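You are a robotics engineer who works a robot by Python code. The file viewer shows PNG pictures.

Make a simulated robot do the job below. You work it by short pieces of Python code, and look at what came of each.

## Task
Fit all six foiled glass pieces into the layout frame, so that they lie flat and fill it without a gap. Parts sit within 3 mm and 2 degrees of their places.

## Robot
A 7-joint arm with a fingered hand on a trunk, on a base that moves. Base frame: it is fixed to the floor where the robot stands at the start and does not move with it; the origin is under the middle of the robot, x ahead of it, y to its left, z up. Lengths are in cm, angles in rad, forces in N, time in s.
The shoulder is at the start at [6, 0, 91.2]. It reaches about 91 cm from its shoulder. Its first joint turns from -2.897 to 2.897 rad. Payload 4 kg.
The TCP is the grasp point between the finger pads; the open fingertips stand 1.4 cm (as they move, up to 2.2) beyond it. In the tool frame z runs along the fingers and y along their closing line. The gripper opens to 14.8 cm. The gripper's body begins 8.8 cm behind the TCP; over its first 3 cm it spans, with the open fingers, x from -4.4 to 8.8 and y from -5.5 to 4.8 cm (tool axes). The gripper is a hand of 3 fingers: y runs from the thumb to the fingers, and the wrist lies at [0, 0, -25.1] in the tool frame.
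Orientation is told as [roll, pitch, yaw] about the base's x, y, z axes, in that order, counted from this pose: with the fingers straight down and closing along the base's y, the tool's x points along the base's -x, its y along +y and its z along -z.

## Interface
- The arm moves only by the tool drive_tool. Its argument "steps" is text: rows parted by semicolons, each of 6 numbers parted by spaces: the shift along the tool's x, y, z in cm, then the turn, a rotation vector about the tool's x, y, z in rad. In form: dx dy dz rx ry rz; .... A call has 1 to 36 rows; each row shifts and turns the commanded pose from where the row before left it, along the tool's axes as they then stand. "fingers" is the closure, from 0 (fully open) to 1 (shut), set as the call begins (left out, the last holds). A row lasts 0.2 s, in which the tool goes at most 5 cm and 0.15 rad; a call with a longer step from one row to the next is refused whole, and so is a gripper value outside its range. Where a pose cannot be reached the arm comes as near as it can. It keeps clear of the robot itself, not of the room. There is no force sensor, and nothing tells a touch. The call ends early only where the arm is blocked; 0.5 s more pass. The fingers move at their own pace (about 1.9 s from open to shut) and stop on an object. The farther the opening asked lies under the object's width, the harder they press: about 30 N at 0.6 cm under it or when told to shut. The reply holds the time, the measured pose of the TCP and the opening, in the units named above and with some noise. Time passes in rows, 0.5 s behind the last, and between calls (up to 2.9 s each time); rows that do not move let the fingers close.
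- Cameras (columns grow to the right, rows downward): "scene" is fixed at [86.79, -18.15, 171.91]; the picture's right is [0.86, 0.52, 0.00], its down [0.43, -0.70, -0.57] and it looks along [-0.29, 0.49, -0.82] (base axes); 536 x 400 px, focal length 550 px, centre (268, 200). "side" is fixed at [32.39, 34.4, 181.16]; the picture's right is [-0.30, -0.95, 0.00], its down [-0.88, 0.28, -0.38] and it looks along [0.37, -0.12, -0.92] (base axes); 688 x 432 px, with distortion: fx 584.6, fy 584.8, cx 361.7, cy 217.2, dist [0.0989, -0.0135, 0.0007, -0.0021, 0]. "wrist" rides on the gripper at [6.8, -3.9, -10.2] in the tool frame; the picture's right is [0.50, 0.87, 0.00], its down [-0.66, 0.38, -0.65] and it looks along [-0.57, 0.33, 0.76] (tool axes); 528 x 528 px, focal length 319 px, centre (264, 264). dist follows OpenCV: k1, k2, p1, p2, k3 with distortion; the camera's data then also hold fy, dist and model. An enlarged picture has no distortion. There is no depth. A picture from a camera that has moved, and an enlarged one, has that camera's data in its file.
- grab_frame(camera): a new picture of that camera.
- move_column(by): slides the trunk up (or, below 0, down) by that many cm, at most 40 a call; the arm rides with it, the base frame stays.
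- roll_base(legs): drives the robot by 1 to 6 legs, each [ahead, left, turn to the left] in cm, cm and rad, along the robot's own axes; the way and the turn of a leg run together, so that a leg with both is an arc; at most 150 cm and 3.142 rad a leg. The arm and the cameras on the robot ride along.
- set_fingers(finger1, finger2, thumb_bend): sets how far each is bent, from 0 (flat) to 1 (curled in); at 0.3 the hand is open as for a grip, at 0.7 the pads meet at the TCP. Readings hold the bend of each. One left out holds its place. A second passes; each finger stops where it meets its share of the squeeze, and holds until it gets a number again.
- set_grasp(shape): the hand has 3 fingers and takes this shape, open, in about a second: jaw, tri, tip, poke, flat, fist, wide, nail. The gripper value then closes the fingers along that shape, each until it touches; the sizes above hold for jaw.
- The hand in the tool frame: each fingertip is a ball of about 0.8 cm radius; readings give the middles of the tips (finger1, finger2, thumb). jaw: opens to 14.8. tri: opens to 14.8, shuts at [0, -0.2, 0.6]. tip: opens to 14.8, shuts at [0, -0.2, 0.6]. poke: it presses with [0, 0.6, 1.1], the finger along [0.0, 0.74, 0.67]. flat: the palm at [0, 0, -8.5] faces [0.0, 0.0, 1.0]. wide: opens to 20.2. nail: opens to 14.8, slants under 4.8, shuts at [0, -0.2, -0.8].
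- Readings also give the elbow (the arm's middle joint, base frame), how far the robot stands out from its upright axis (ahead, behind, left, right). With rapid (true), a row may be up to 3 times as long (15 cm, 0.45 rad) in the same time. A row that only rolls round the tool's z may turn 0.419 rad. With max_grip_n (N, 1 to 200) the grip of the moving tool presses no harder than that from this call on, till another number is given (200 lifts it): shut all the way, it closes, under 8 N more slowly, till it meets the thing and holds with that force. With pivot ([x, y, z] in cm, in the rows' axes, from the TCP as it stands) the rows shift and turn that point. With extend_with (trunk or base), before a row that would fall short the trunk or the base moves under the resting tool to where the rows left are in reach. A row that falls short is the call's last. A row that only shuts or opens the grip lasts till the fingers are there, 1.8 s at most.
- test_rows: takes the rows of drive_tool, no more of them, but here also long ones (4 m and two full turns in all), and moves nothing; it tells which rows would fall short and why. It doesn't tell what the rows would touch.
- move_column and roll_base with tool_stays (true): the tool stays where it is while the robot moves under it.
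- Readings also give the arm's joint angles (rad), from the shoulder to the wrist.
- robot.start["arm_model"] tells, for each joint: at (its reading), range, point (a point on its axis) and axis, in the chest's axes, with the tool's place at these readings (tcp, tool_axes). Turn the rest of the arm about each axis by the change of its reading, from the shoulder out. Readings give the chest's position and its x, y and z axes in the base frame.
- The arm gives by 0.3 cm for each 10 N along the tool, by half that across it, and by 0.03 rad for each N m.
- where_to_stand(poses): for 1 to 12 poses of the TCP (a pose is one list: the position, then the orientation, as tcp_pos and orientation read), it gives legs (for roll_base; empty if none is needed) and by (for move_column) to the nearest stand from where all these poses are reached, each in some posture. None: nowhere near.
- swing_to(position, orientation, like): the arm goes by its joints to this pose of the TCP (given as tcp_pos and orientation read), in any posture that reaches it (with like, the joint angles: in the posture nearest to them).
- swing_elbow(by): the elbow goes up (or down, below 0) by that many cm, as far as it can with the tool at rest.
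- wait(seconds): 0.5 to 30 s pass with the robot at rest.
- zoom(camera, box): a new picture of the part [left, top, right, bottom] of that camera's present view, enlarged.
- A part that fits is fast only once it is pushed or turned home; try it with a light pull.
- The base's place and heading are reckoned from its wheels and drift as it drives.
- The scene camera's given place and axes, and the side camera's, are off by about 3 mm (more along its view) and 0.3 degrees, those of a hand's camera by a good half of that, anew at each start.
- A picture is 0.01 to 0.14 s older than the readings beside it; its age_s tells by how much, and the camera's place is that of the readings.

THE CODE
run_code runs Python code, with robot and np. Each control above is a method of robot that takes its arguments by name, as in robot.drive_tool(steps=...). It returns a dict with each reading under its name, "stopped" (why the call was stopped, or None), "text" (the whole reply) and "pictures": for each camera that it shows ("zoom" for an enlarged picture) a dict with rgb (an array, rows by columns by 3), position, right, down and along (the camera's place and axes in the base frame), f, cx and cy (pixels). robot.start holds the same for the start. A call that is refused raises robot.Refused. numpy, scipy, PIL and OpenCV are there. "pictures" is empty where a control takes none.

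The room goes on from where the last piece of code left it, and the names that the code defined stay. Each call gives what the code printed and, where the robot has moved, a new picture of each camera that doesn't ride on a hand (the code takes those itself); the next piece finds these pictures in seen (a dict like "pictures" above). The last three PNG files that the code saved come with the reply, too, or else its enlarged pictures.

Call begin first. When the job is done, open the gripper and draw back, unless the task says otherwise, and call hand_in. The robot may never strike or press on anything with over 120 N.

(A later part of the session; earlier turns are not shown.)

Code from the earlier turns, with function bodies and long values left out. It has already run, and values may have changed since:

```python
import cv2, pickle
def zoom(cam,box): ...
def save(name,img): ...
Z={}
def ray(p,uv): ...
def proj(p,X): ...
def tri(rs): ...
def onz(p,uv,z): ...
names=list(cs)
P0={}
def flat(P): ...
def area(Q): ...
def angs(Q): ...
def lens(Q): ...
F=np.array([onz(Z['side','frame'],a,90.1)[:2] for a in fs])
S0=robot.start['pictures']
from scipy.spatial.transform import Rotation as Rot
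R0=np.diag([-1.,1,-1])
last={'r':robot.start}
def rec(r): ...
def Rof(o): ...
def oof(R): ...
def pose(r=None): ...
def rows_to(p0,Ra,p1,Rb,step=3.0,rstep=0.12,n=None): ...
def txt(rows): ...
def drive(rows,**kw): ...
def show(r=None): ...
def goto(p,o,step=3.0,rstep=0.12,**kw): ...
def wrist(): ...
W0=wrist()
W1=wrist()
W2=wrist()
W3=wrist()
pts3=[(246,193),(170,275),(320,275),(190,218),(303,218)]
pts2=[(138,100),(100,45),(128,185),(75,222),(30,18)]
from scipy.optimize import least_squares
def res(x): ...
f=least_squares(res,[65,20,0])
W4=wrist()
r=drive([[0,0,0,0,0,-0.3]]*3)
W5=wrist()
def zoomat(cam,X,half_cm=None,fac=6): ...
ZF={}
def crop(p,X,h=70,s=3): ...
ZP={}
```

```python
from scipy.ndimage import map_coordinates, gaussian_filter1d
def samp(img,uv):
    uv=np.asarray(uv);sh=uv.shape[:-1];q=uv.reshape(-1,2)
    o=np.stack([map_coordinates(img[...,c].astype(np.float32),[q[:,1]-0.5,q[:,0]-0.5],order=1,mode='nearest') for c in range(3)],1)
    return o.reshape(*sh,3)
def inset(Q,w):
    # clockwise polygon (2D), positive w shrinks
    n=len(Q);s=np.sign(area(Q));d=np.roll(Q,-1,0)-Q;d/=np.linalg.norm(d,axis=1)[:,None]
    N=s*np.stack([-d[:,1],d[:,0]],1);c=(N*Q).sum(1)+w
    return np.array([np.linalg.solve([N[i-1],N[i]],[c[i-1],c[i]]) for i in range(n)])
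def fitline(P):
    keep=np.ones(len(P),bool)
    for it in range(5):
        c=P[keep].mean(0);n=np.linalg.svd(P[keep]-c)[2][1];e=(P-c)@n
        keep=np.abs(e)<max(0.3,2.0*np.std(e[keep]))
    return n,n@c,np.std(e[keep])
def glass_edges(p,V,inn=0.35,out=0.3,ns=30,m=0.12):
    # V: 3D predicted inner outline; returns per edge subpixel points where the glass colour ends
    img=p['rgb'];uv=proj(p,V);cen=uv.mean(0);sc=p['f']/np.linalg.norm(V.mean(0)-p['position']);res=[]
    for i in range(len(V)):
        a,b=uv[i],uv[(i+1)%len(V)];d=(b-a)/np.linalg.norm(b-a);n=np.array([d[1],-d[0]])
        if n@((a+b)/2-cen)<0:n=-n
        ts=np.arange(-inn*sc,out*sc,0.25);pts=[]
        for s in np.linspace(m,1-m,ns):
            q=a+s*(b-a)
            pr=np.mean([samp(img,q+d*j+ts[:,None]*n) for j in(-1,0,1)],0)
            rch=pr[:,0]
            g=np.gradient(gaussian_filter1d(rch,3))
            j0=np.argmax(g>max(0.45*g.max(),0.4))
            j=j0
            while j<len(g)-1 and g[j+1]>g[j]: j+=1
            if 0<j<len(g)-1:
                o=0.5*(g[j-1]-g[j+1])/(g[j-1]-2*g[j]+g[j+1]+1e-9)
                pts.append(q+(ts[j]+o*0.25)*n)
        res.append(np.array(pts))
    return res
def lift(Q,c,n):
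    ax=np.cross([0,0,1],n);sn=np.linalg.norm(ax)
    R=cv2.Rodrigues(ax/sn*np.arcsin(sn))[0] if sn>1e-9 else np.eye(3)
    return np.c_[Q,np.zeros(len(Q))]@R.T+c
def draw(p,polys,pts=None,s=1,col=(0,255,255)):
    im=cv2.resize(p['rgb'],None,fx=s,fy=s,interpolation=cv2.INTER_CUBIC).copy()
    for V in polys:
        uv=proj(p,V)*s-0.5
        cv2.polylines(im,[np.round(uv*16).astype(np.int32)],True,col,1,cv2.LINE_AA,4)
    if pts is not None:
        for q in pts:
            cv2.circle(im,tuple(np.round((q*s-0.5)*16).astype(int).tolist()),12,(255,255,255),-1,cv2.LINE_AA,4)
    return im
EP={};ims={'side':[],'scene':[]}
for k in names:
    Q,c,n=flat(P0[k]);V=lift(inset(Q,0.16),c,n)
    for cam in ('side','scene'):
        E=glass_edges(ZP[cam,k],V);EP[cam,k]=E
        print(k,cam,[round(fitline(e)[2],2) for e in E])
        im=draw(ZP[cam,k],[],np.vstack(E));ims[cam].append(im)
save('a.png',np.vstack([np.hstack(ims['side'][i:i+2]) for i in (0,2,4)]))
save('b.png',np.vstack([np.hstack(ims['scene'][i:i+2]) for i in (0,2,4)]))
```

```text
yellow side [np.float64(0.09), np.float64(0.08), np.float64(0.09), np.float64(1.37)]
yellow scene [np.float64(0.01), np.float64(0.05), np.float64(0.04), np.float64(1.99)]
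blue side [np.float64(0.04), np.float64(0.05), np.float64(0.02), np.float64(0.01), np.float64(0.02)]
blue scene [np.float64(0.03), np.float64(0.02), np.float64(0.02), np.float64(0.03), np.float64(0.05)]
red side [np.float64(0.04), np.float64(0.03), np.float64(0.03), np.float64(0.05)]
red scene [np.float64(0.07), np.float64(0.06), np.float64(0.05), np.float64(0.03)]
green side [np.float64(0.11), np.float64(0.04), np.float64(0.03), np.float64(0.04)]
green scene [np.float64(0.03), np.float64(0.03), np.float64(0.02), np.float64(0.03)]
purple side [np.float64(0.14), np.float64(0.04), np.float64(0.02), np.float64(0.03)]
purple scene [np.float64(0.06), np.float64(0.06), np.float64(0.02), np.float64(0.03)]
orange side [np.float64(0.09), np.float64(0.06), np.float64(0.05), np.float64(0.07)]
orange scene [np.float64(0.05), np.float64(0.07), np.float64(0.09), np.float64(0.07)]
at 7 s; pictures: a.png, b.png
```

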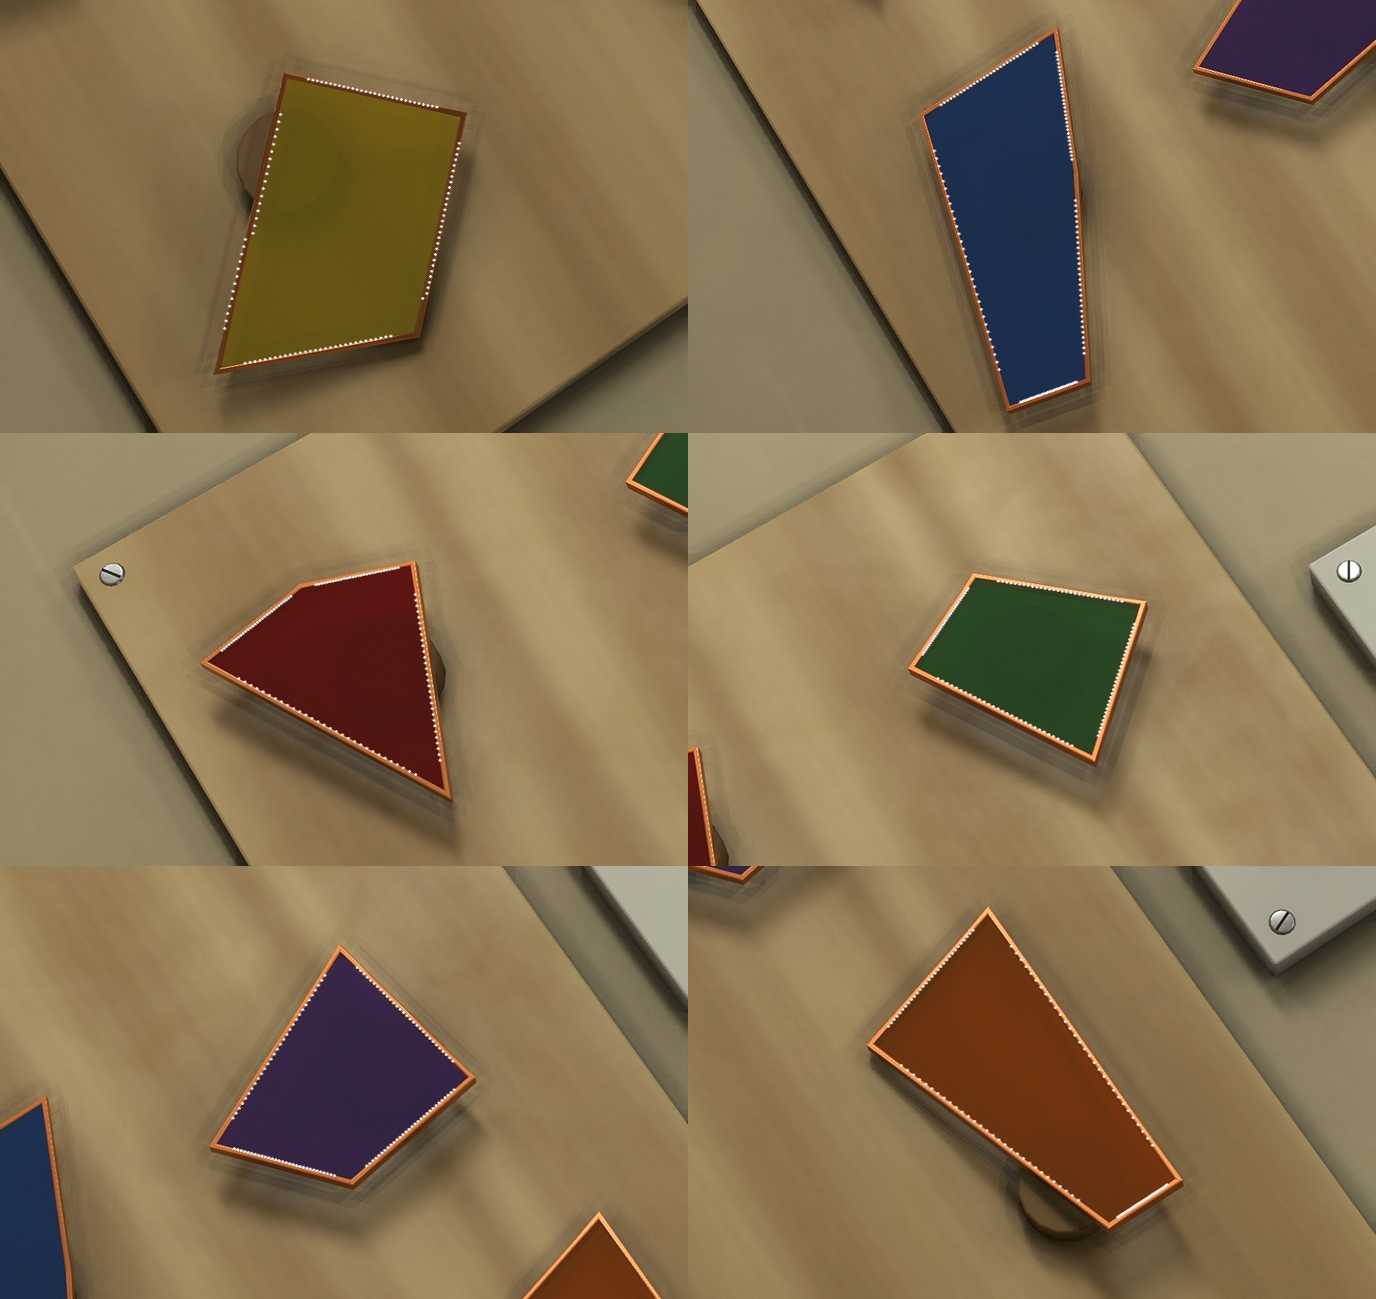

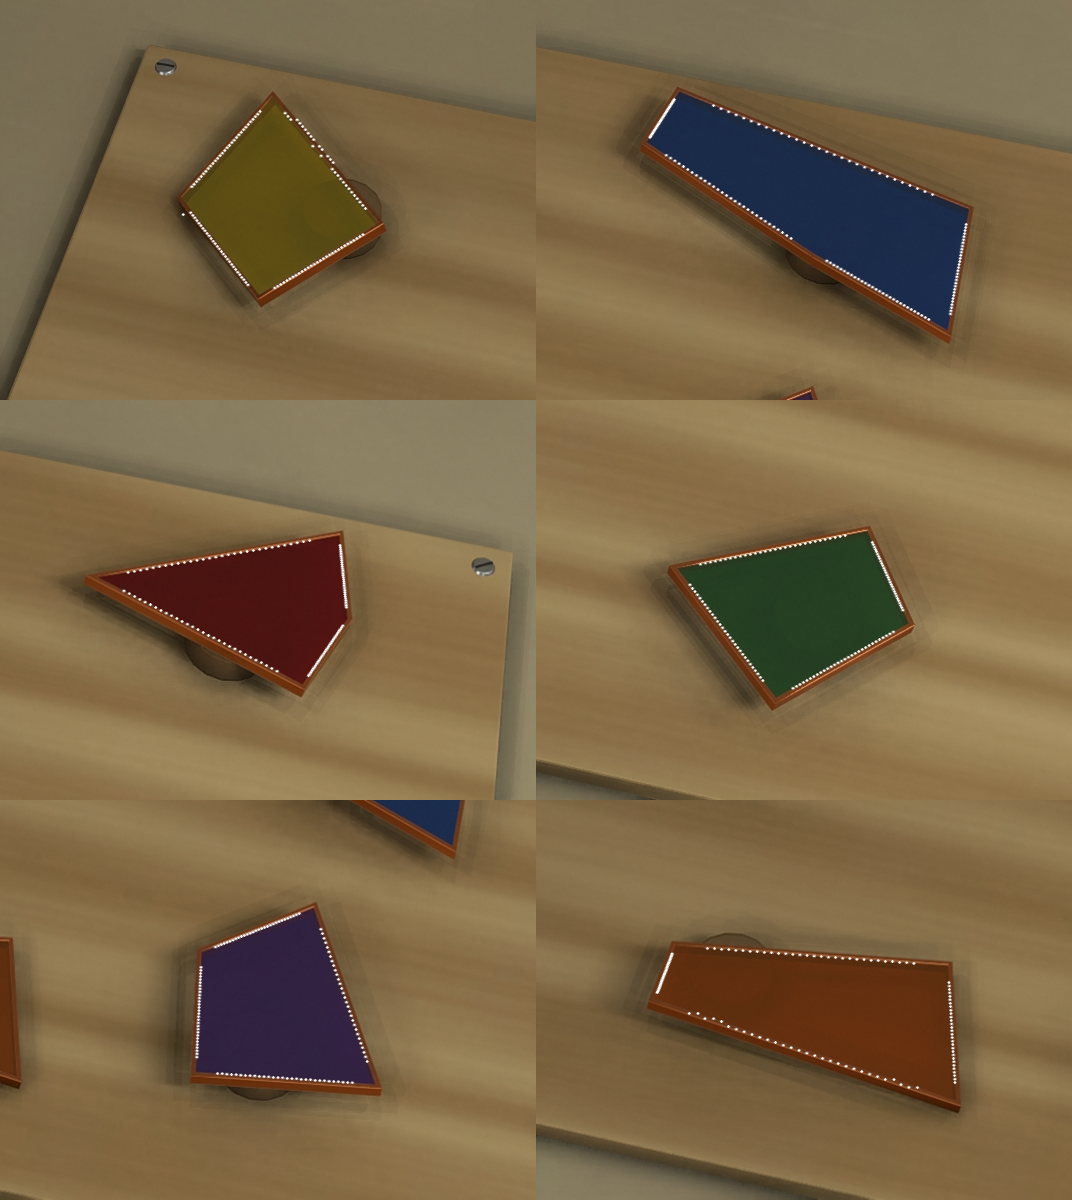

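```python
def feat(pr,k):
    if k=='yellow': return 300*(pr[:,0]-pr[:,1])/(pr[:,0]+pr[:,1]+10)
    return pr[:,0]
def glass_edges(p,V,k,inn=0.35,out=0.3,ns=30,m=0.12):
    img=p['rgb'];uv=proj(p,V);cen=uv.mean(0);sc=p['f']/np.linalg.norm(V.mean(0)-p['position']);res=[]
    H,W=img.shape[:2]
    for i in range(len(V)):
        a,b=uv[i],uv[(i+1)%len(V)];d=(b-a)/np.linalg.norm(b-a);n=np.array([d[1],-d[0]])
        if n@((a+b)/2-cen)<0:n=-n
        ts=np.arange(-inn*sc,out*sc,0.25);pts=[]
        for s in np.linspace(m,1-m,ns):
            q=a+s*(b-a)
            if not(8<q[0]<W-8 and 8<q[1]<H-8): continue
            pr=np.mean([samp(img,q+d*j+ts[:,None]*n) for j in(-1,0,1)],0)
            g=np.gradient(gaussian_filter1d(feat(pr,k),3))
            j=np.argmax(g>max(0.45*g.max(),0.4))
            while j<len(g)-1 and g[j+1]>g[j]: j+=1
            if 0<j<len(g)-1:
                o=0.5*(g[j-1]-g[j+1])/(g[j-1]-2*g[j]+g[j+1]+1e-9)
                pts.append(q+(ts[j]+o*0.25)*n)
        res.append(np.array(pts).reshape(-1,2))
    return res
def edge_res(p,V,E):
    uv=proj(p,V);out=[];sc=np.linalg.norm(V.mean(0)-p['position'])/p['f']
    for i,e in enumerate(E):
        if len(e)==0: continue
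        a,b=uv[i],uv[(i+1)%len(V)];d=(b-a)/np.linalg.norm(b-a);n=np.array([d[1],-d[0]])
        out.append((e-a)@n*sc)
    return np.concatenate(out) if out else np.zeros(0)
IN={};V0={}
for k in names:
    Q,c,n=flat(P0[k]);V=lift(inset(Q,0.16),c,n)
    for cam in ('side','scene'): EP[cam,k]=glass_edges(ZP[cam,k],V,k)
    tilt=k in('yellow','orange')
    def mk(x):
        xy=x[3:].reshape(-1,2)
        z=x[0]+((xy-c[:2])@x[1:3] if tilt else 0*xy[:,0])
        return np.c_[xy,z]
    f=least_squares(lambda x:np.concatenate([edge_res(ZP[cam,k],mk(x),EP[cam,k]) for cam in('side','scene')]),np.r_[c[2],-n[:2]/n[2],V[:,:2].ravel()],loss='soft_l1',f_scale=0.01)
    V=mk(f.x);V0[k]=V
    Q,c,n=flat(V+np.random.randn(*V.shape)*1e-7);IN[k]=Q
    O=inset(Q,-0.15)
    print(k,'z',V[:,2],'rms',np.sqrt(np.mean(f.fun**2)).round(4),'n',n,'\n   len',lens(O),'ang',angs(O),area(O))
# profiles across foil edge: rectified views
def rect(p,c,z,ex,w,h,res=0.01):
    ex=np.array(ex)/np.linalg.norm(ex);ey=np.array([ex[1],-ex[0]])
    xs=np.arange(-w/2,w/2,res);ys=np.arange(-h/2,h/2,res)
    G=np.array(c)[:2]+xs[None,:,None]*ex+ys[:,None,None]*ey
    X=np.concatenate([G,np.full(G.shape[:2]+(1,),z)],2).reshape(-1,3)
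    uv=proj(p,X).reshape(len(ys),len(xs),2).astype(np.float32)-0.5
    return cv2.remap(p['rgb'],uv[...,0],uv[...,1],cv2.INTER_CUBIC)
for k in ('green','purple'):
  V=V0[k]
  for i in range(4):
    a,b=V[i],V[(i+1)%4]
    for cam in('side','scene'):
        im=rect(ZP[cam,k],(a+b)/2,a[2],(b-a)[:2],2,1.2,0.02).astype(float).mean(1)[::-1]
        o,d=ray(ZP[cam,k],proj(ZP[cam,k],(a+b)/2)[0]);e=(b-a)[:2]/np.linalg.norm((b-a)[:2]);nout=np.array([-e[1],e[0]])
        g=np.abs(np.gradient(im,axis=0)).sum(1)
        pk=[(round(-0.58+0.02*j,2),int(g[j])) for j in range(1,len(g)-1) if g[j]>g[j-1] and g[j]>=g[j+1] and g[j]>8]
        print(k,i,cam,'slope',round(-(d[:2]@nout)/-d[2],2),pk)
```

```text
yellow z [91.26 90.41 89.61 90.19] rms 0.0535 n [-0.22 -0.09  0.97] 
   len [4.83 5.61 5.16 7.53] ang [ 89.23  90.61 111.23  68.93] -31.689443007571
blue z [90.58 90.58 90.58 90.58 90.58] rms 0.0192 n [-0.  0.  1.] 
   len [ 5.12  6.99  2.74 10.49  5.28] ang [ 66.12 175.64 103.1   89.99 105.15] -44.37933664975539
red z [90.48 90.48 90.48 90.48] rms 0.0244 n [-0.  0.  1.] 
   len [7.49 8.51 3.55 3.24] ang [ 90.35  47.81  72.55 149.28] -26.5261498748912
green z [90.5 90.5 90.5 90.5] rms 0.035 n [-0. -0.  1.] 
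   len [5.2  5.27 6.24 3.52] ang [106.27  87.4   74.99  91.33] -24.662374676286184
purple z [90.57 90.57 90.57 90.57] rms 0.0141 n [ 0. -0.  1.] 
   len [5.59 4.56 4.11 6.87] ang [ 73.56  89.13 120.55  76.76] -26.48105618127022
orange z [89.66 91.18 91.12 89.77] rms 0.0227 n [0.15 0.07 0.99] 
   len [9.82 2.41 8.56 5.2 ] ang [ 72.28  88.55 108.75  90.43] -34.06290630552771
green 0 side slope -0.49 [(0.06, 137), (0.14, 111), (0.2, 22)]
green 0 scene slope 0.35 [(-0.02, 37), (0.08, 93), (0.14, 97), (0.26, 21), (0.46, 12)]
green 1 side slope 0.27 [(-0.02, 161), (0.1, 118), (0.22, 30), (0.4, 10), (0.5, 8)]
green 1 scene slope 0.52 [(0.02, 27), (0.14, 18), (0.2, 24), (0.36, 23), (0.42, 11), (0.5, 9), (0.54, 8)]
green 2 side slope 0.34 [(0.02, 159), (0.12, 114), (0.28, 47), (0.46, 14), (0.52, 10)]
green 2 scene slope -0.56 [(0.0, 137), (0.06, 108), (0.12, 14), (0.3, 10)]
green 3 side slope -0.43 [(0.06, 110), (0.16, 61)]
green 3 scene slope -0.47 [(-0.06, 25), (0.08, 33)]
purple 0 side slope -0.21 [(0.02, 99), (0.12, 83), (0.16, 27), (0.3, 11), (0.52, 14)]
purple 0 scene slope 0.65 [(-0.04, 27), (0.08, 39), (0.14, 55), (0.34, 13), (0.4, 15)]
purple 1 side slope 0.33 [(0.02, 137), (0.06, 35), (0.14, 73), (0.28, 30), (0.56, 9)]
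purple 1 scene slope 0.05 [(0.0, 30), (0.14, 15), (0.4, 8)]
purple 2 side slope 0.3 [(0.02, 149), (0.06, 70), (0.14, 71), (0.26, 44), (0.42, 10), (0.48, 12)]
purple 2 scene slope -0.58 [(0.0, 78), (0.06, 63), (0.12, 12), (0.48, 10)]
purple 3 side slope -0.31 [(0.0, 101), (0.12, 59), (0.26, 9)]
purple 3 scene slope -0.3 [(0.0, 27), (0.06, 11), (0.14, 35)]
at 7 s; pictures: none, as the robot has not moved
```

```python
fsS=[(265,59),(319,87),(424,215),(422,285),(303,362),(249,371),(209,317),(194,260),(185,145),(203,96)]
SC=[onz(Z['side','frame'],a,90.2) for a in fsS]
SC+=[onz(Z['side','frame'],a,89.7) for a in [(284,13),(505,279),(50,150)]]+[onz(Z['scene','frame'],(808-688,13),89.7)]
zb=zoom('side',[140,100,500,430])
SC+=[onz(zb,a,89.1) for a in [(125,119),(271,37),(461,301),(301,411)]]
SC=np.array(SC);print(SC)
ZS={}
for i,X in enumerate(SC):
    for cam in('side','scene'): ZS[cam,i]=zoomat(cam,X)
rows=[]
for cam in('side','scene'):
    t=[rect(ZS[cam,i],X,X[2],(1,0),1.6,1.6,0.01) for i,X in enumerate(SC)]
    rows+=[np.hstack(t[:9]),np.hstack(t[9:])]
save('a.png',np.vstack(rows))
```

```text
[[83.8  12.69 90.2 ]
 [80.81 10.06 90.2 ]
 [70.31  6.88 90.2 ]
 [65.93  8.66 90.2 ]
 [63.37 17.16 90.2 ]
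 [63.79 20.4  90.2 ]
 [67.79 21.6  90.2 ]
 [71.65 21.33 90.2 ]
 [79.37 19.47 90.2 ]
 [82.39 17.32 90.2 ]
 [87.01 10.28 89.7 ]
 [64.98  3.55 89.7 ]
 [81.84 27.62 89.7 ]
 [59.72 20.97 89.7 ]
 [84.45 55.45 89.1 ]
 [90.81 34.22 89.1 ]
 [48.65 21.33 89.1 ]
 [42.26 42.69 89.1 ]]
at 7 s; pictures: a.png
```

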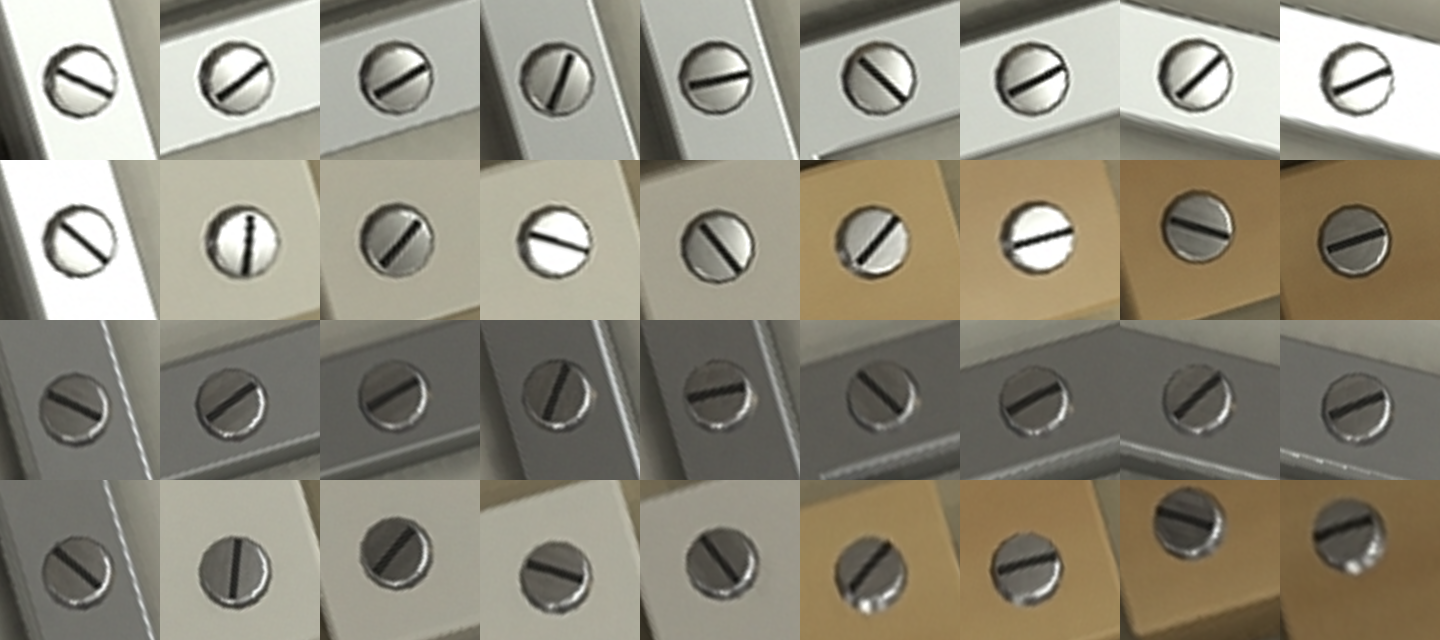

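```python
def slot_t(ang,res=0.01):
    r=int(0.36/res);ys,xs=np.mgrid[-r:r+1,-r:r+1]*res
    a=xs*np.cos(ang)+ys*np.sin(ang);b=-xs*np.sin(ang)+ys*np.cos(ang)
    sg=lambda t:1/(1+np.exp(-np.clip(t/0.012,-30,30)))
    bar=sg(0.30-np.abs(a))*sg(0.04-np.abs(b));box=sg(0.33-np.abs(a))*sg(0.13-np.abs(b))
    T=-(bar/bar.sum())+(box*(1-bar))/(box*(1-bar)).sum()
    return T.astype(np.float32)
SA={}
def find_screw(p,X,i=None,win=1.6):
    im=np.log(rect(p,X,X[2],(1,0),win,win,0.01).astype(np.float32).mean(2)+8)
    best=None
    for ang in ([SA[i]] if i in SA else np.radians(np.arange(0,180,3))):
        c=cv2.filter2D(im,-1,slot_t(ang));c[:30]=c[-30:]=0;c[:,:30]=c[:,-30:]=0
        j=np.unravel_index(c.argmax(),c.shape)
        if best is None or c[j]>best[0]: best=(c[j],ang,j)
    s,ang,j=best
    Y=np.array([X[0]-win/2+j[1]*0.01,X[1]+win/2-j[0]*0.01,X[2]])
    return proj(p,Y)[0],ang,s,Y
SO={}
for i,X in enumerate(SC):
    uv,ang,s,Y=find_screw(ZS['side',i],X,i);SA[i]=ang;SO['side',i]=uv
    uv2,_,s2,Y2=find_screw(ZS['scene',i],X,i);SO['scene',i]=uv2
    Xt,e=tri([ray(ZS['side',i],uv),ray(ZS['scene',i],uv2)])
    print(i,round(float(s),2),round(float(s2),2),Xt,round(e,3))
```

```text
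0 0.84 0.56 [83.77 12.64 90.29] 0.046
1 1.05 0.48 [80.75 10.06 90.29] 0.04
2 0.98 0.43 [70.26  6.91 90.33] 0.009
3 0.94 0.44 [65.9   8.68 90.33] 0.026
4 1.0 0.52 [63.35 17.19 90.3 ] 0.011
5 0.99 0.5 [63.8  20.41 90.3 ] 0.018
6 1.08 0.51 [67.74 21.61 90.26] 0.013
7 1.04 0.51 [71.63 21.37 90.23] 0.016
8 0.98 0.51 [79.36 19.44 90.22] 0.039
9 0.85 0.56 [82.39 17.26 90.26] 0.043
10 0.98 0.56 [87.   10.21 89.8 ] 0.046
11 0.9 0.43 [64.94  3.59 89.86] 0.026
12 0.73 0.59 [81.81 27.55 89.7 ] 0.048
13 0.91 0.52 [59.72 20.91 89.8 ] 0.029
14 1.06 0.57 [84.37 55.41 89.14] 0.037
15 0.9 0.57 [90.74 34.21 89.18] 0.062
16 0.72 0.47 [48.61 21.54 89.46] 0.055
17 0.67 0.56 [42.22 42.71 89.45] 0.067
at 7 s; pictures: none, as the robot has not moved
```

```python
r=goto([42,0,114.5],[0,0,-0.9])
r=rec(robot.roll_base(legs=[[0,-49,0],[93,0,0],[0,0,1.866]]));print(r['text'])
save('a.png',wrist()['rgb'])
```

```text
time_s: 21.7
tcp_pos: [80.47, -9.8, 114.58]
orientation: [-0.007, -0.007, 0.917]
width: 14.8
shape: jaw
bend: [0.3, 0.3, 0.3]
fingertips: [[7.12, 4.14, 0.59], [-7.12, 4.08, 0.6], [-0.04, -8.25, 0.55]]
joint angles: [0.216, 0.113, 0.267, 1.082, -0.04, 1.951, -0.632]
elbow: [88.56, -37.26, 124.37]
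trunk travel left (down, up): [-34.7, 24.3]
robot x, y, heading: [90.62, -50.75, 1.819]
stands out: [50.7, 33.1, 33.9, 30.5]
chest position: [91.07, -50.54, 91.24]
chest axes: [[-0.2488, 0.9685, 0.0], [-0.9685, -0.2488, -0.0001], [-0.0001, 0.0, 1.0]]
at 22 s; pictures: scene, side, a.png
```

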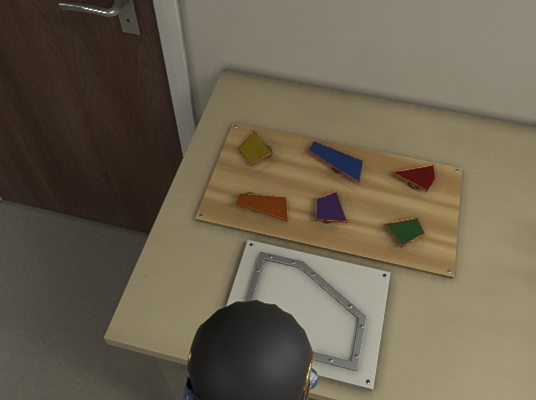

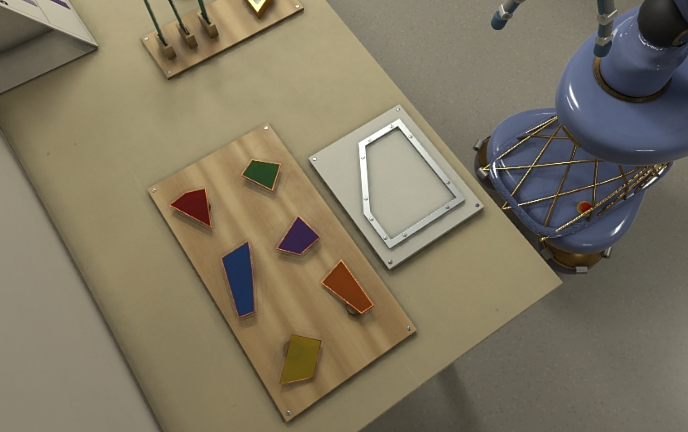

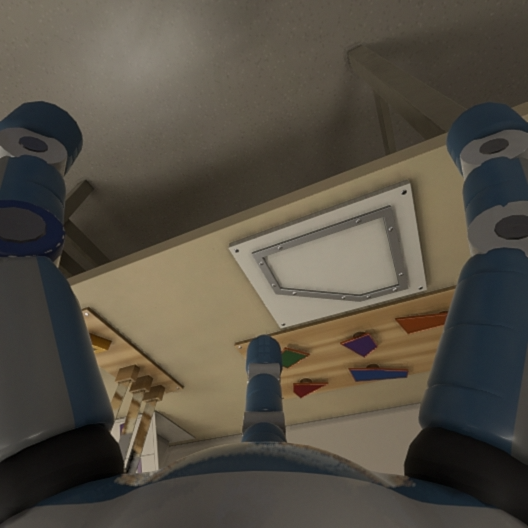

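```python
SCt=np.array([tri([ray(ZS['side',i],SO['side',i]),ray(ZS['scene',i],SO['scene',i])])[0] for i in range(len(SC))])
def Rz(a): return Rot.from_euler('z',a).as_matrix()
def xf(p,T):
    # picture given in odometry frame -> world frame ; T=(x,y,z,theta)
    R=Rz(T[3]);q=dict(p);q['position']=R@p['position']+np.array(T[:3])
    for a in('right','down','along'): q[a]=R@p[a]
    return q
w=wrist()
obs={11:(404,192),10:(238,250),12:(283,325),13:(421,288)}
f=least_squares(lambda x:np.concatenate([proj(xf(w,[x[0],x[1],0,x[2]]),SCt[i])[0]-obs[i] for i in obs]),[0,0,0]);print(f.x,f.fun)
T=[f.x[0],f.x[1],0,f.x[2]]
eu=np.array([np.cos(np.radians(17)),np.sin(np.radians(17))]);ev=np.array([-eu[1],eu[0]]);corner=np.array([48.72,-4.8])
def uvof(X): return np.array([(np.array(X)[:2]-corner)@eu,(np.array(X)[:2]-corner)@ev])
cp=Rz(T[3])@np.array(last['r']['chest position'])+T[:3];print('chest',cp,uvof(cp),'heading',1.819+T[3])
pz=zoom('side',[440,0,688,290]);save('a.png',pz['rgb'])
r=rec(robot.move_column(by=20));show()
pz2=zoom('side',[440,0,688,290]);save('b.png',pz2['rgb'])
```

```text
[-0.42  0.27  0.01] [ 1.5  -0.23 -2.42  0.9  -0.06  0.12  0.79  0.55]
chest [ 90.94 -49.73  91.24] [ 27.24 -55.31] heading 1.8248974900690422
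{'time_s': 24.6, 'tcp_pos': [80.5, -9.87, 134.46], 'orientation': [-0.007, -0.007, 0.917], 'width': 14.8, 'bend': [0.3, 0.3, 0.3], 'fingertips': [[7.12, 4.14, 0.59], [-7.12, 4.08, 0.6], [-0.04, -8.25, 0.55]], 'joint angles': [0.208, 0.113, 0.257, 1.08, -0.04, 1.953, -0.634], 'robot x, y, heading': [90.62, -50.75, 1.819], 'trunk travel left (down, up)': [-54.7, 4.3]}
at 25 s; pictures: scene, side, a.png, b.png
```

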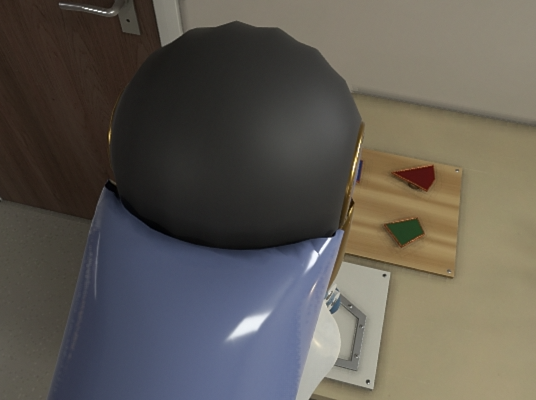

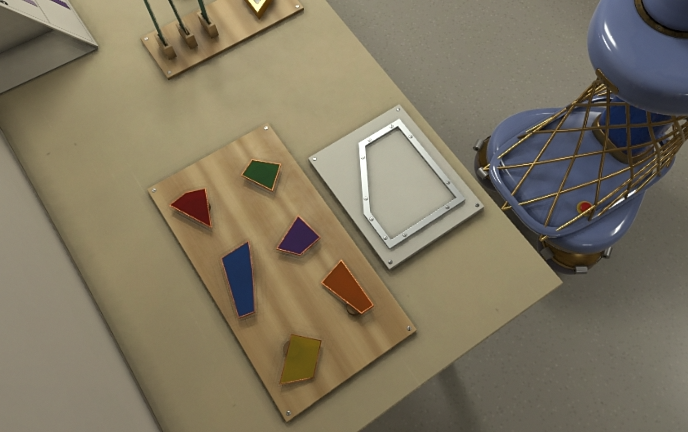

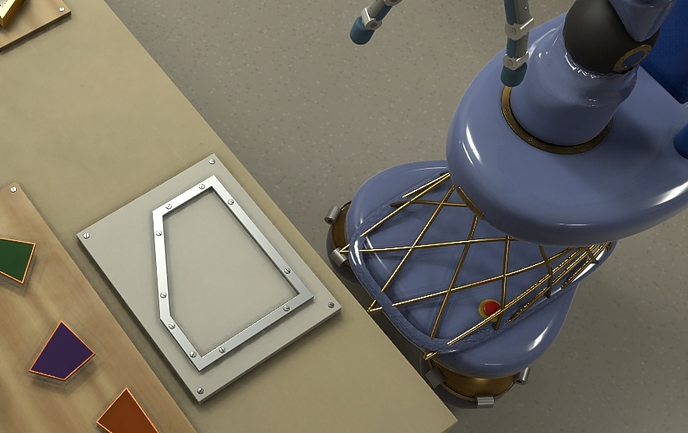

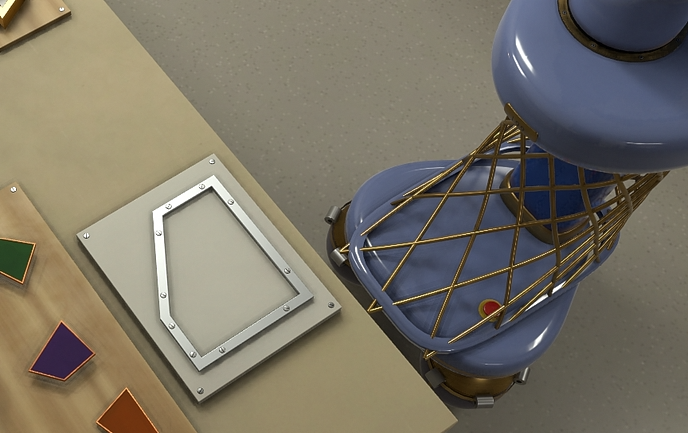

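```python
def tri2(a,b):
    o1,d1=ray(pz,a);o2,d2=ray(pz2,b);X,e=tri([(o1,d1),(o2-np.array([0,0,20]),d2)]);return X,uvof(X)-uvof(cp),e
print('plate',tri2((484,219),(537,135)))
print('sil',tri2((458,183),(502,90)))
print('sil left',tri2((446,140),(492,45)))
print('sil low',tri2((560,245),(625,172)))
print('ring',tri2((503,95),(559,10)))
for z in (62,66,70,74):
    print(z,[ (uvof(onz(pz,a,z))-uvof(cp)).round(1).tolist() for a in [(475,80),(446,140),(458,183),(500,228),(560,245),(640,232)]])
    print(z,[ (uvof(onz(pz2,a,z+20))-uvof(cp)).round(1).tolist() for a in [(512,0),(492,45),(502,90),(550,148),(625,172),(680,165)]])
print('table legs',uvof(onz(xf(w,T),(353,50),0)),uvof(onz(xf(w,T),(88,184),0)))
```

```text
plate (array([ 77.47, -27.88,  71.75]), array([-6.5 , 24.84]), np.float64(0.24972099810608697))
sil (array([ 82.6 , -24.77,  75.05]), array([-0.68, 26.31]), np.float64(0.556551450821569))
sil left (array([ 89.88, -26.96,  74.12]), array([ 5.64, 22.09]), np.float64(0.20374538734801567))
sil low (array([ 73.1 , -41.39,  63.91]), array([-14.63,  13.19]), np.float64(0.04380498108630437))
ring (array([100.79, -46.49,  62.57]), array([10.36,  0.23]), np.float64(0.4014007347430551))
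62 [[15.8, 1.6], [9.6, 13.4], [2.6, 17.2], [-7.1, 17.3], [-14.4, 11.8], [-19.7, 0.1]]
62 [[15.4, 3.8], [11.0, 11.7], [4.5, 15.8], [-6.0, 17.0], [-14.3, 11.5], [-17.6, 4.8]]
66 [[14.2, 4.9], [8.3, 16.3], [1.4, 19.9], [-7.9, 20.0], [-15.0, 14.7], [-20.1, 3.4]]
66 [[13.5, 7.6], [9.3, 15.2], [3.1, 19.1], [-7.0, 20.3], [-14.9, 15.0], [-18.1, 8.5]]
70 [[12.6, 8.1], [6.9, 19.1], [0.3, 22.6], [-8.7, 22.7], [-15.5, 17.6], [-20.5, 6.7]]
70 [[11.6, 11.4], [7.6, 18.6], [1.6, 22.4], [-8.0, 23.5], [-15.6, 18.5], [-18.7, 12.3]]
74 [[11.0, 11.3], [5.5, 21.9], [-0.9, 25.3], [-9.5, 25.4], [-16.1, 20.4], [-20.9, 9.9]]
74 [[9.7, 15.2], [5.9, 22.1], [0.2, 25.7], [-9.1, 26.8], [-16.3, 22.0], [-19.2, 16.0]]
table legs [6.31 4.83] [121.19   6.05]
at 25 s; pictures: none, as the robot has not moved
```

```python
hd=1.825;fw=np.array([np.cos(hd),np.sin(hd),0]);lf=np.array([-np.sin(hd),np.cos(hd),0])
def circ(ax,r,z):
    t=np.linspace(0,2*np.pi,60)[:,None];c=np.array([cp[0],cp[1],z])+ax*fw
    return c+r*np.cos(t)*fw+r*np.sin(t)*lf
a=draw(pz,[circ(6,8,75),circ(6,1,91.2),circ(0,20,65)]);b=draw(pz2,[circ(6,8,95),circ(0,20,85)])
save('a.png',np.vstack([a,b]))
c=draw(dict(W3),[circ(0,20,65)*0+np.c_[20*np.cos(np.linspace(0,6.3,60)),20*np.sin(np.linspace(0,6.3,60)),np.full(60,65)],np.c_[6+8*np.cos(np.linspace(0,6.3,60)),8*np.sin(np.linspace(0,6.3,60)),np.full(60,75)]],s=2)
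save('b.png',c[100:900,200:900])
```

```text
at 25 s; pictures: a.png, b.png
```

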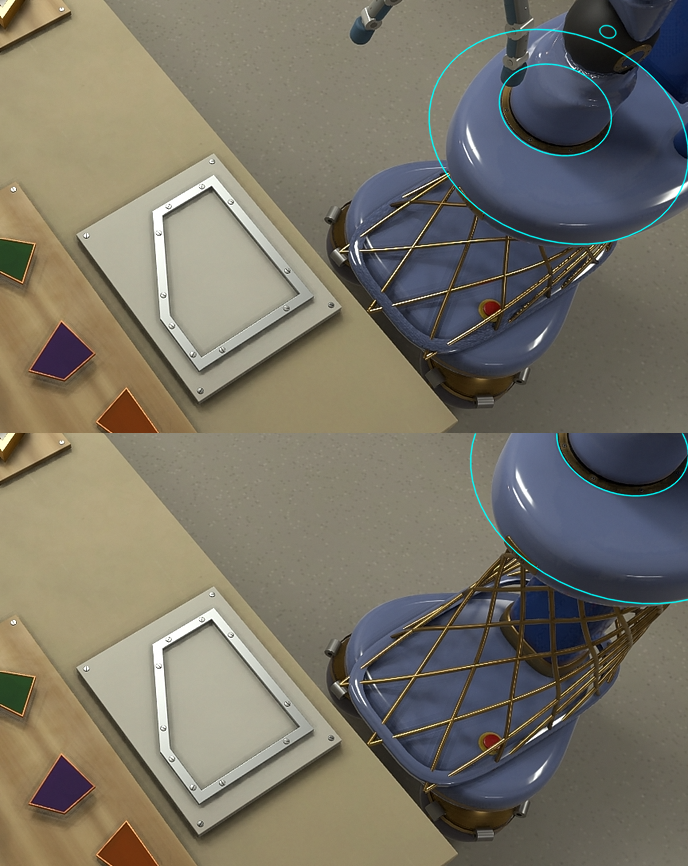

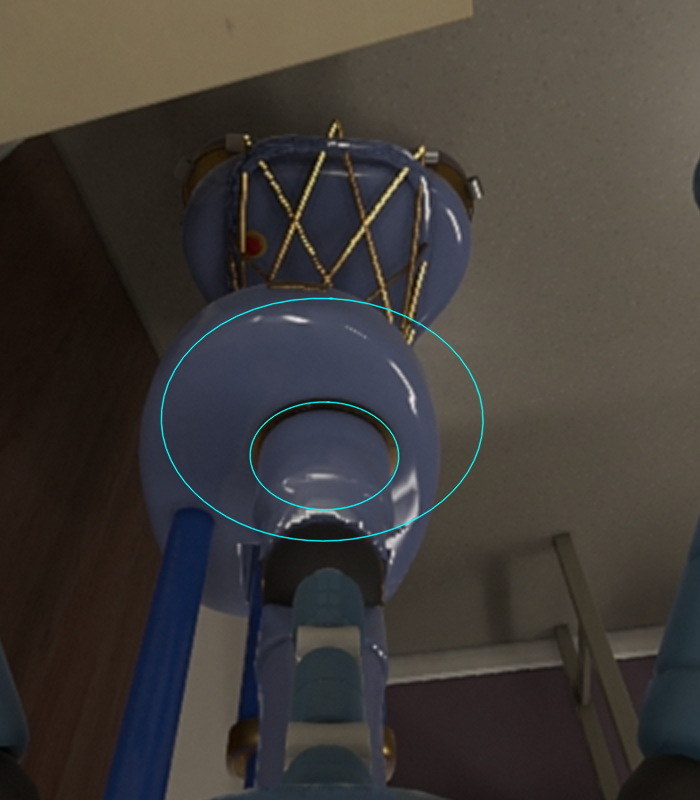

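```python
r=rec(robot.roll_base(legs=[[25,-1.6,0],[0,0,0.043]]));show()
cp=Rz(T[3])@np.array(last['r']['chest position'])+T[:3];print('chest',cp,uvof(cp))
save('a.png',zoom('side',[400,0,688,240])['rgb'])
print(r['text'])
```

```text
{'time_s': 27.4, 'tcp_pos': [74.19, 14.23, 134.56], 'orientation': [-0.007, -0.007, 0.961], 'width': 14.8, 'bend': [0.3, 0.3, 0.3], 'fingertips': [[7.12, 4.14, 0.59], [-7.12, 4.08, 0.6], [-0.04, -8.25, 0.55]], 'joint angles': [0.208, 0.115, 0.257, 1.077, -0.04, 1.957, -0.634], 'robot x, y, heading': [86.32, -26.16, 1.866], 'trunk travel left (down, up)': [-54.6, 4.4]}
chest [ 86.2  -25.28 111.08] [ 29.85 -30.54]
time_s: 27.4
tcp_pos: [74.19, 14.23, 134.56]
orientation: [-0.007, -0.007, 0.961]
width: 14.8
shape: jaw
bend: [0.3, 0.3, 0.3]
fingertips: [[7.12, 4.14, 0.59], [-7.12, 4.08, 0.6], [-0.04, -8.25, 0.55]]
joint angles: [0.208, 0.115, 0.257, 1.077, -0.04, 1.957, -0.634]
elbow: [83.41, -13.1, 143.96]
trunk travel left (down, up): [-54.6, 4.4]
robot x, y, heading: [86.32, -26.16, 1.866]
stands out: [50.8, 32.1, 33.9, 30.3]
chest position: [86.47, -26.06, 111.08]
chest axes: [[-0.2922, 0.9564, -0.0005], [-0.9564, -0.2922, 0.0], [-0.0002, 0.0004, 1.0]]
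at 27 s; pictures: scene, side, a.png
```

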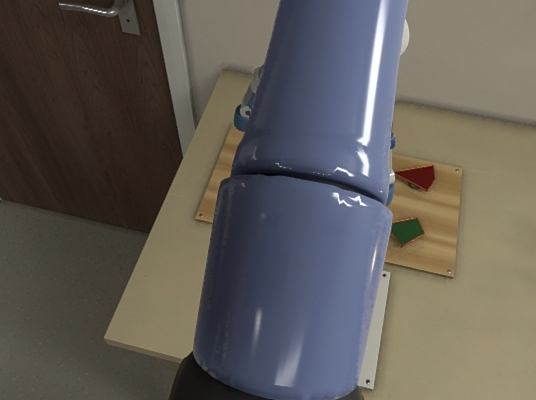

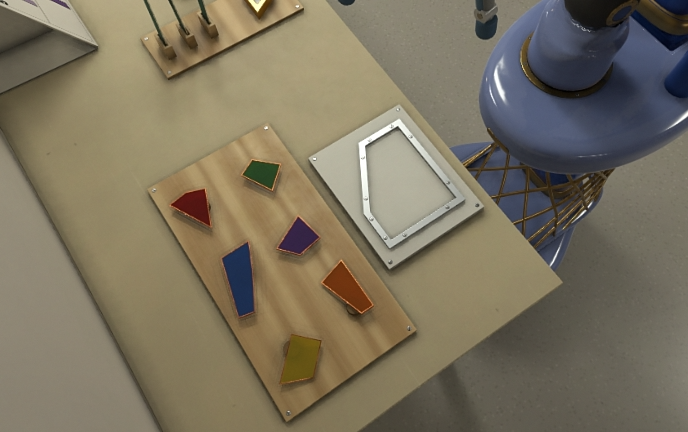

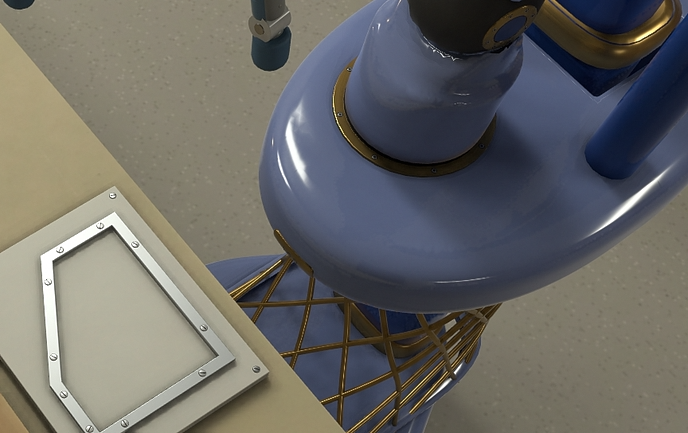

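```python
pz3=zoom('side',[400,0,688,240])
def torobot(p,uv,c,h):
    o,d=ray(p,uv);R=Rz(-h);return R@(o-c),R@d
c1=Rz(T[3])@np.array([91.07,-50.54,91.24])+T[:3];c2=c1+[0,0,19.9]
for a,b,c in [((455,187),(506,104),(275,230)),((484,219),(537,135),(313,272))]:
    print(tri([torobot(pz,a,c1,1.825),torobot(pz2,b,c2,1.825),torobot(pz3,c,cp,1.872)]))
for z in (-30,-26,-22,-18):
    out=[]
    for uv in [(259,180),(266,215),(278,232),(310,272),(350,297)]:
        o,d=torobot(pz3,uv,cp,1.872);out.append((o+d*(z-o[2])/d[2])[:2].round(1).tolist())
    print(z,out)
out=[]
for z in (-30,-26,-22,-18):
    o,d=torobot(W3,(200+300/2-50,(100+285)/2),np.array([0,0,91.2]),0);print(z,o+d*(z-o[2])/d[2])
```

```text
(array([ 21.92,   0.4 , -23.2 ]), np.float64(0.19160381766698686))
(array([ 22.77,   6.82, -21.74]), np.float64(0.3843921364303858))
-30 [[15.5, -8.0], [17.7, -4.1], [18.0, -1.7], [18.3, 4.1], [16.8, 8.8]]
-26 [[17.8, -6.4], [19.9, -2.6], [20.2, -0.3], [20.5, 5.3], [19.0, 9.8]]
-22 [[20.1, -4.7], [22.1, -1.1], [22.4, 1.1], [22.7, 6.4], [21.3, 10.8]]
-18 [[22.4, -3.0], [24.3, 0.4], [24.6, 2.6], [24.9, 7.6], [23.5, 11.8]]
-30 [ 20.01  -7.47 -30.  ]
-26 [ 22.12  -6.85 -26.  ]
-22 [ 24.23  -6.24 -22.  ]
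-18 [ 26.35  -5.62 -18.  ]
at 27 s; pictures: 113_zoom.png
```

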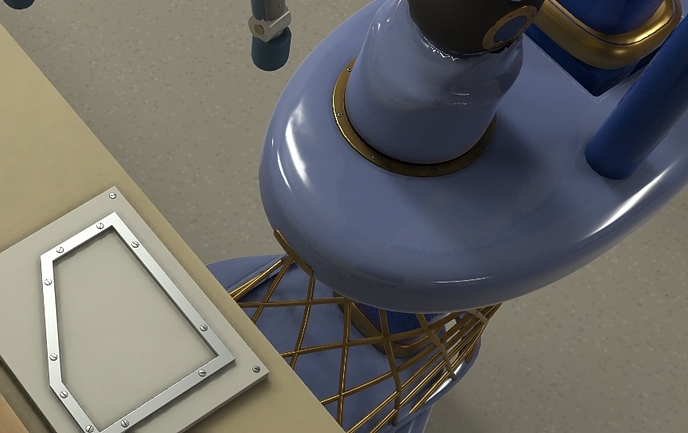

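```python
r=rec(robot.roll_base(legs=[[4.8,0,0]]));show()
cp=Rz(T[3])@np.array(last['r']['chest position'])+T[:3];print('chest',cp,uvof(cp))
def W2O(X): return Rz(-T[3])@(np.array(X,float)-np.array(T[:3]))
def O2W(X): return Rz(T[3])@np.array(X,float)+np.array(T[:3])
def test(p,o):
    p0,Ra=pose();return robot.test_rows(steps=txt(rows_to(p0,Ra,np.array(p,float),Rof(o),n=1)))['text']
for k in names:
    for z in (91,97):
        print(k,z,test(W2O([*P0[k].mean(0)[:2],z]),[0,0,0.96]).split('\n')[0])
for X in ([80,13,90.5],[69,9.5,90.5],[74,11,90.5]): print(X,test(W2O(X),[0,0,0.96]).split('\n')[0])
save('a.png',zoom('side',[400,0,688,240])['rgb'])
```

```text
{'time_s': 28.5, 'tcp_pos': [72.84, 18.53, 134.6], 'orientation': [-0.005, -0.004, 0.961], 'width': 14.8, 'bend': [0.3, 0.3, 0.3], 'fingertips': [[7.12, 4.14, 0.59], [-7.12, 4.08, 0.6], [-0.04, -8.25, 0.55]], 'joint angles': [0.208, 0.115, 0.257, 1.075, -0.04, 1.957, -0.634], 'robot x, y, heading': [85.22, -21.66, 1.866], 'trunk travel left (down, up)': [-54.6, 4.4]}
chest [ 84.88 -20.82 111.14] [ 29.9  -25.89]
yellow 91 every row is in reach
yellow 97 every row is in reach
blue 91 every row is in reach
blue 97 every row is in reach
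red 91 every row is in reach
red 97 every row is in reach
green 91 every row is in reach
green 97 every row is in reach
purple 91 every row is in reach
purple 97 every row is in reach
orange 91 every row is in reach
orange 97 every row is in reach
[80, 13, 90.5] every row is in reach
[69, 9.5, 90.5] every row is in reach
[74, 11, 90.5] every row is in reach
at 28 s; pictures: scene, side, a.png
```

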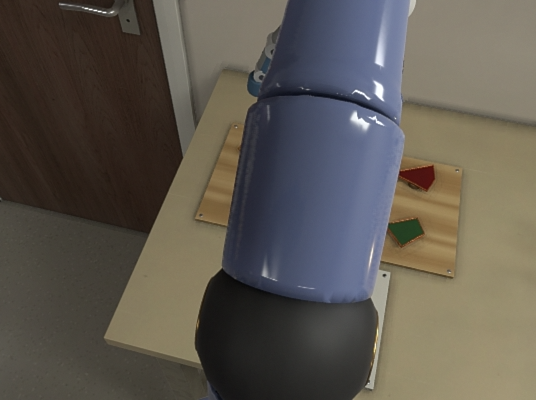

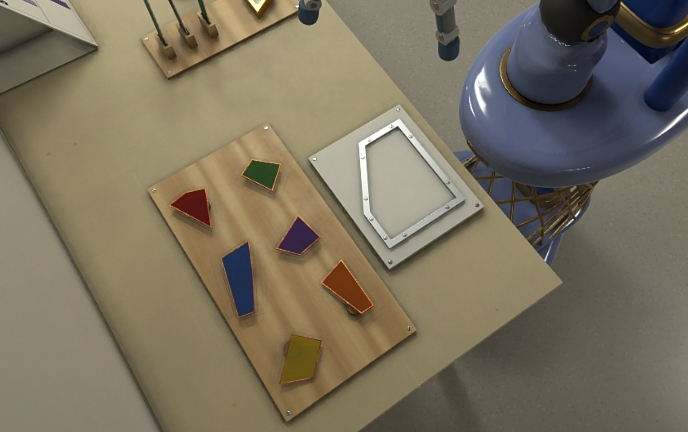

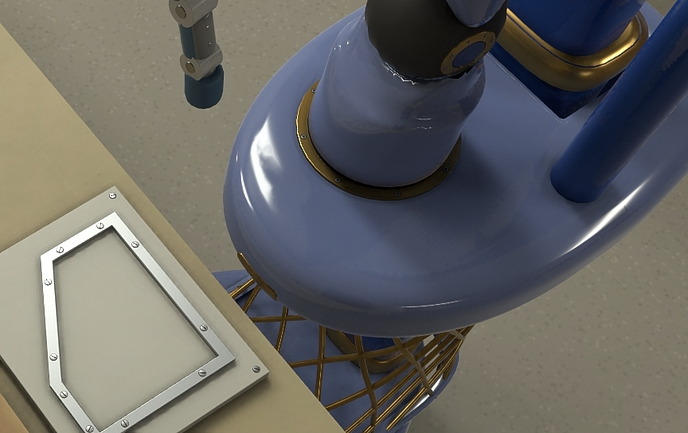

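```python
def XY(u,v): return corner+u*eu+v*ev
r=goto(W2O([*XY(30,24),108]),[0,0,0.96]);show()
HAND={};ims=[]
for sh in ('jaw','tri','tip','nail'):
    rec(robot.set_grasp(shape=sh));HAND[sh]=[]
    for c in (0.3,0.45,0.6,0.7,0.8,0.9,1.0):
        r=drive([[0]*6]*2,fingers=c)
        HAND[sh].append((c,r['width'],r['bend'],r['fingertips']));print(sh,c,r['width'],r['bend'],r['fingertips'])
        if c==0.7: ims.append(wrist()['rgb'])
save('a.png',np.vstack([np.hstack(ims[:2]),np.hstack(ims[2:])]))
```

```text
{'time_s': 30.9, 'tcp_pos': [71.0, 26.41, 107.98], 'orientation': [-0.004, -0.003, 0.961], 'width': 14.8, 'bend': [0.3, 0.3, 0.3], 'fingertips': [[7.12, 4.14, 0.59], [-7.12, 4.08, 0.6], [-0.04, -8.25, 0.55]], 'joint angles': [0.194, 0.286, 0.229, 1.696, -0.075, 1.168, -0.611], 'robot x, y, heading': [85.22, -21.65, 1.866], 'trunk travel left (down, up)': [-54.6, 4.4]}
jaw 0.3 10.1 [0.42, 0.42, 0.44] [[5.09, 2.91, 0.63], [-5.15, 2.92, 0.54], [0.03, -5.96, 0.66]]
jaw 0.45 8.05 [0.48, 0.48, 0.48] [[4.07, 2.35, 0.56], [-4.12, 2.4, 0.62], [0.09, -4.89, 0.55]]
jaw 0.6 6.03 [0.54, 0.54, 0.54] [[3.3, 1.86, 0.47], [-3.37, 1.93, 0.5], [0.06, -3.79, 0.6]]
jaw 0.7 4.39 [0.58, 0.58, 0.58] [[2.62, 1.53, 0.64], [-2.63, 1.5, 0.63], [0.01, -2.98, 0.62]]
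jaw 0.8 2.75 [0.62, 0.62, 0.62] [[1.83, 1.13, 0.59], [-1.93, 1.14, 0.63], [-0.02, -2.16, 0.57]]
jaw 0.9 1.58 [0.67, 0.67, 0.66] [[1.27, 0.83, 0.53], [-1.26, 0.86, 0.54], [0.01, -1.45, 0.51]]
jaw 1.0 0.0 [0.71, 0.71, 0.7] [[0.49, 0.33, 0.57], [-0.57, 0.33, 0.63], [-0.05, -0.45, 0.59]]
tri 0.3 10.17 [0.42, 0.42, 0.43] [[5.17, 3.03, 0.54], [-5.24, 2.99, 0.59], [0.01, -5.88, 0.59]]
tri 0.45 8.07 [0.48, 0.48, 0.48] [[4.15, 2.37, 0.62], [-4.25, 2.47, 0.62], [0.02, -4.78, 0.61]]
tri 0.6 5.81 [0.54, 0.54, 0.54] [[3.18, 1.85, 0.57], [-3.17, 1.89, 0.64], [0.0, -3.65, 0.66]]
tri 0.7 4.36 [0.59, 0.6, 0.58] [[2.49, 1.37, 0.44], [-2.44, 1.42, 0.55], [0.0, -2.91, 0.51]]
tri 0.8 2.79 [0.63, 0.63, 0.63] [[1.72, 1.0, 0.54], [-1.81, 1.02, 0.48], [-0.1, -2.21, 0.55]]
tri 0.9 1.42 [0.69, 0.69, 0.66] [[1.04, 0.55, 0.42], [-0.97, 0.56, 0.31], [0.0, -1.27, 0.35]]
tri 1.0 0.01 [0.71, 0.71, 0.7] [[0.51, 0.3, 0.63], [-0.51, 0.29, 0.54], [0.03, -0.54, 0.52]]
tip 0.3 10.38 [0.42, 0.42, 0.42] [[5.04, 2.99, 0.63], [-5.19, 3.05, 0.56], [0.01, -5.93, 0.64]]
tip 0.45 8.04 [0.48, 0.48, 0.48] [[4.26, 2.36, 0.65], [-4.21, 2.43, 0.57], [-0.04, -4.87, 0.61]]
tip 0.6 5.95 [0.54, 0.55, 0.54] [[3.15, 1.84, 0.65], [-3.21, 1.89, 0.62], [0.07, -3.73, 0.51]]
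tip 0.7 4.29 [0.59, 0.59, 0.58] [[2.53, 1.44, 0.5], [-2.52, 1.52, 0.57], [0.01, -2.89, 0.53]]
tip 0.8 2.96 [0.63, 0.63, 0.62] [[1.91, 1.12, 0.62], [-1.91, 1.14, 0.58], [-0.03, -2.26, 0.56]]
tip 0.9 1.56 [0.67, 0.67, 0.66] [[1.3, 0.82, 0.6], [-1.32, 0.65, 0.52], [-0.02, -1.49, 0.62]]
tip 1.0 0.0 [0.71, 0.71, 0.7] [[0.47, 0.35, 0.52], [-0.51, 0.36, 0.6], [-0.05, -0.51, 0.65]]
nail 0.3 10.37 [0.42, 0.42, 0.42] [[5.12, 2.94, 0.52], [-5.09, 3.03, 0.6], [0.09, -5.98, 0.58]]
nail 0.45 8.13 [0.48, 0.48, 0.48] [[4.19, 2.41, 0.59], [-4.27, 2.43, 0.68], [-0.02, -4.9, 0.63]]
nail 0.6 5.63 [0.56, 0.56, 0.48] [[3.33, 1.85, -0.21], [-3.19, 1.82, -0.06], [0.02, -3.74, -0.21]]
nail 0.7 4.64 [0.62, 0.62, 0.51] [[2.66, 1.5, -0.8], [-2.57, 1.52, -0.83], [0.07, -2.93, -0.79]]
nail 0.8 2.61 [0.72, 0.72, 0.56] [[1.36, 0.95, -1.09], [-1.45, 0.78, -1.19], [-0.05, -2.01, -1.02]]
nail 0.9 1.43 [0.72, 0.72, 0.59] [[1.32, 0.76, -0.92], [-1.35, 0.73, -0.99], [-0.03, -1.52, -0.75]]
nail 1.0 0.0 [0.75, 0.75, 0.83] [[0.57, 0.39, -0.77], [-0.5, 0.43, -0.87], [-0.01, -0.35, -0.88]]
at 73 s; pictures: scene, side, a.png
```

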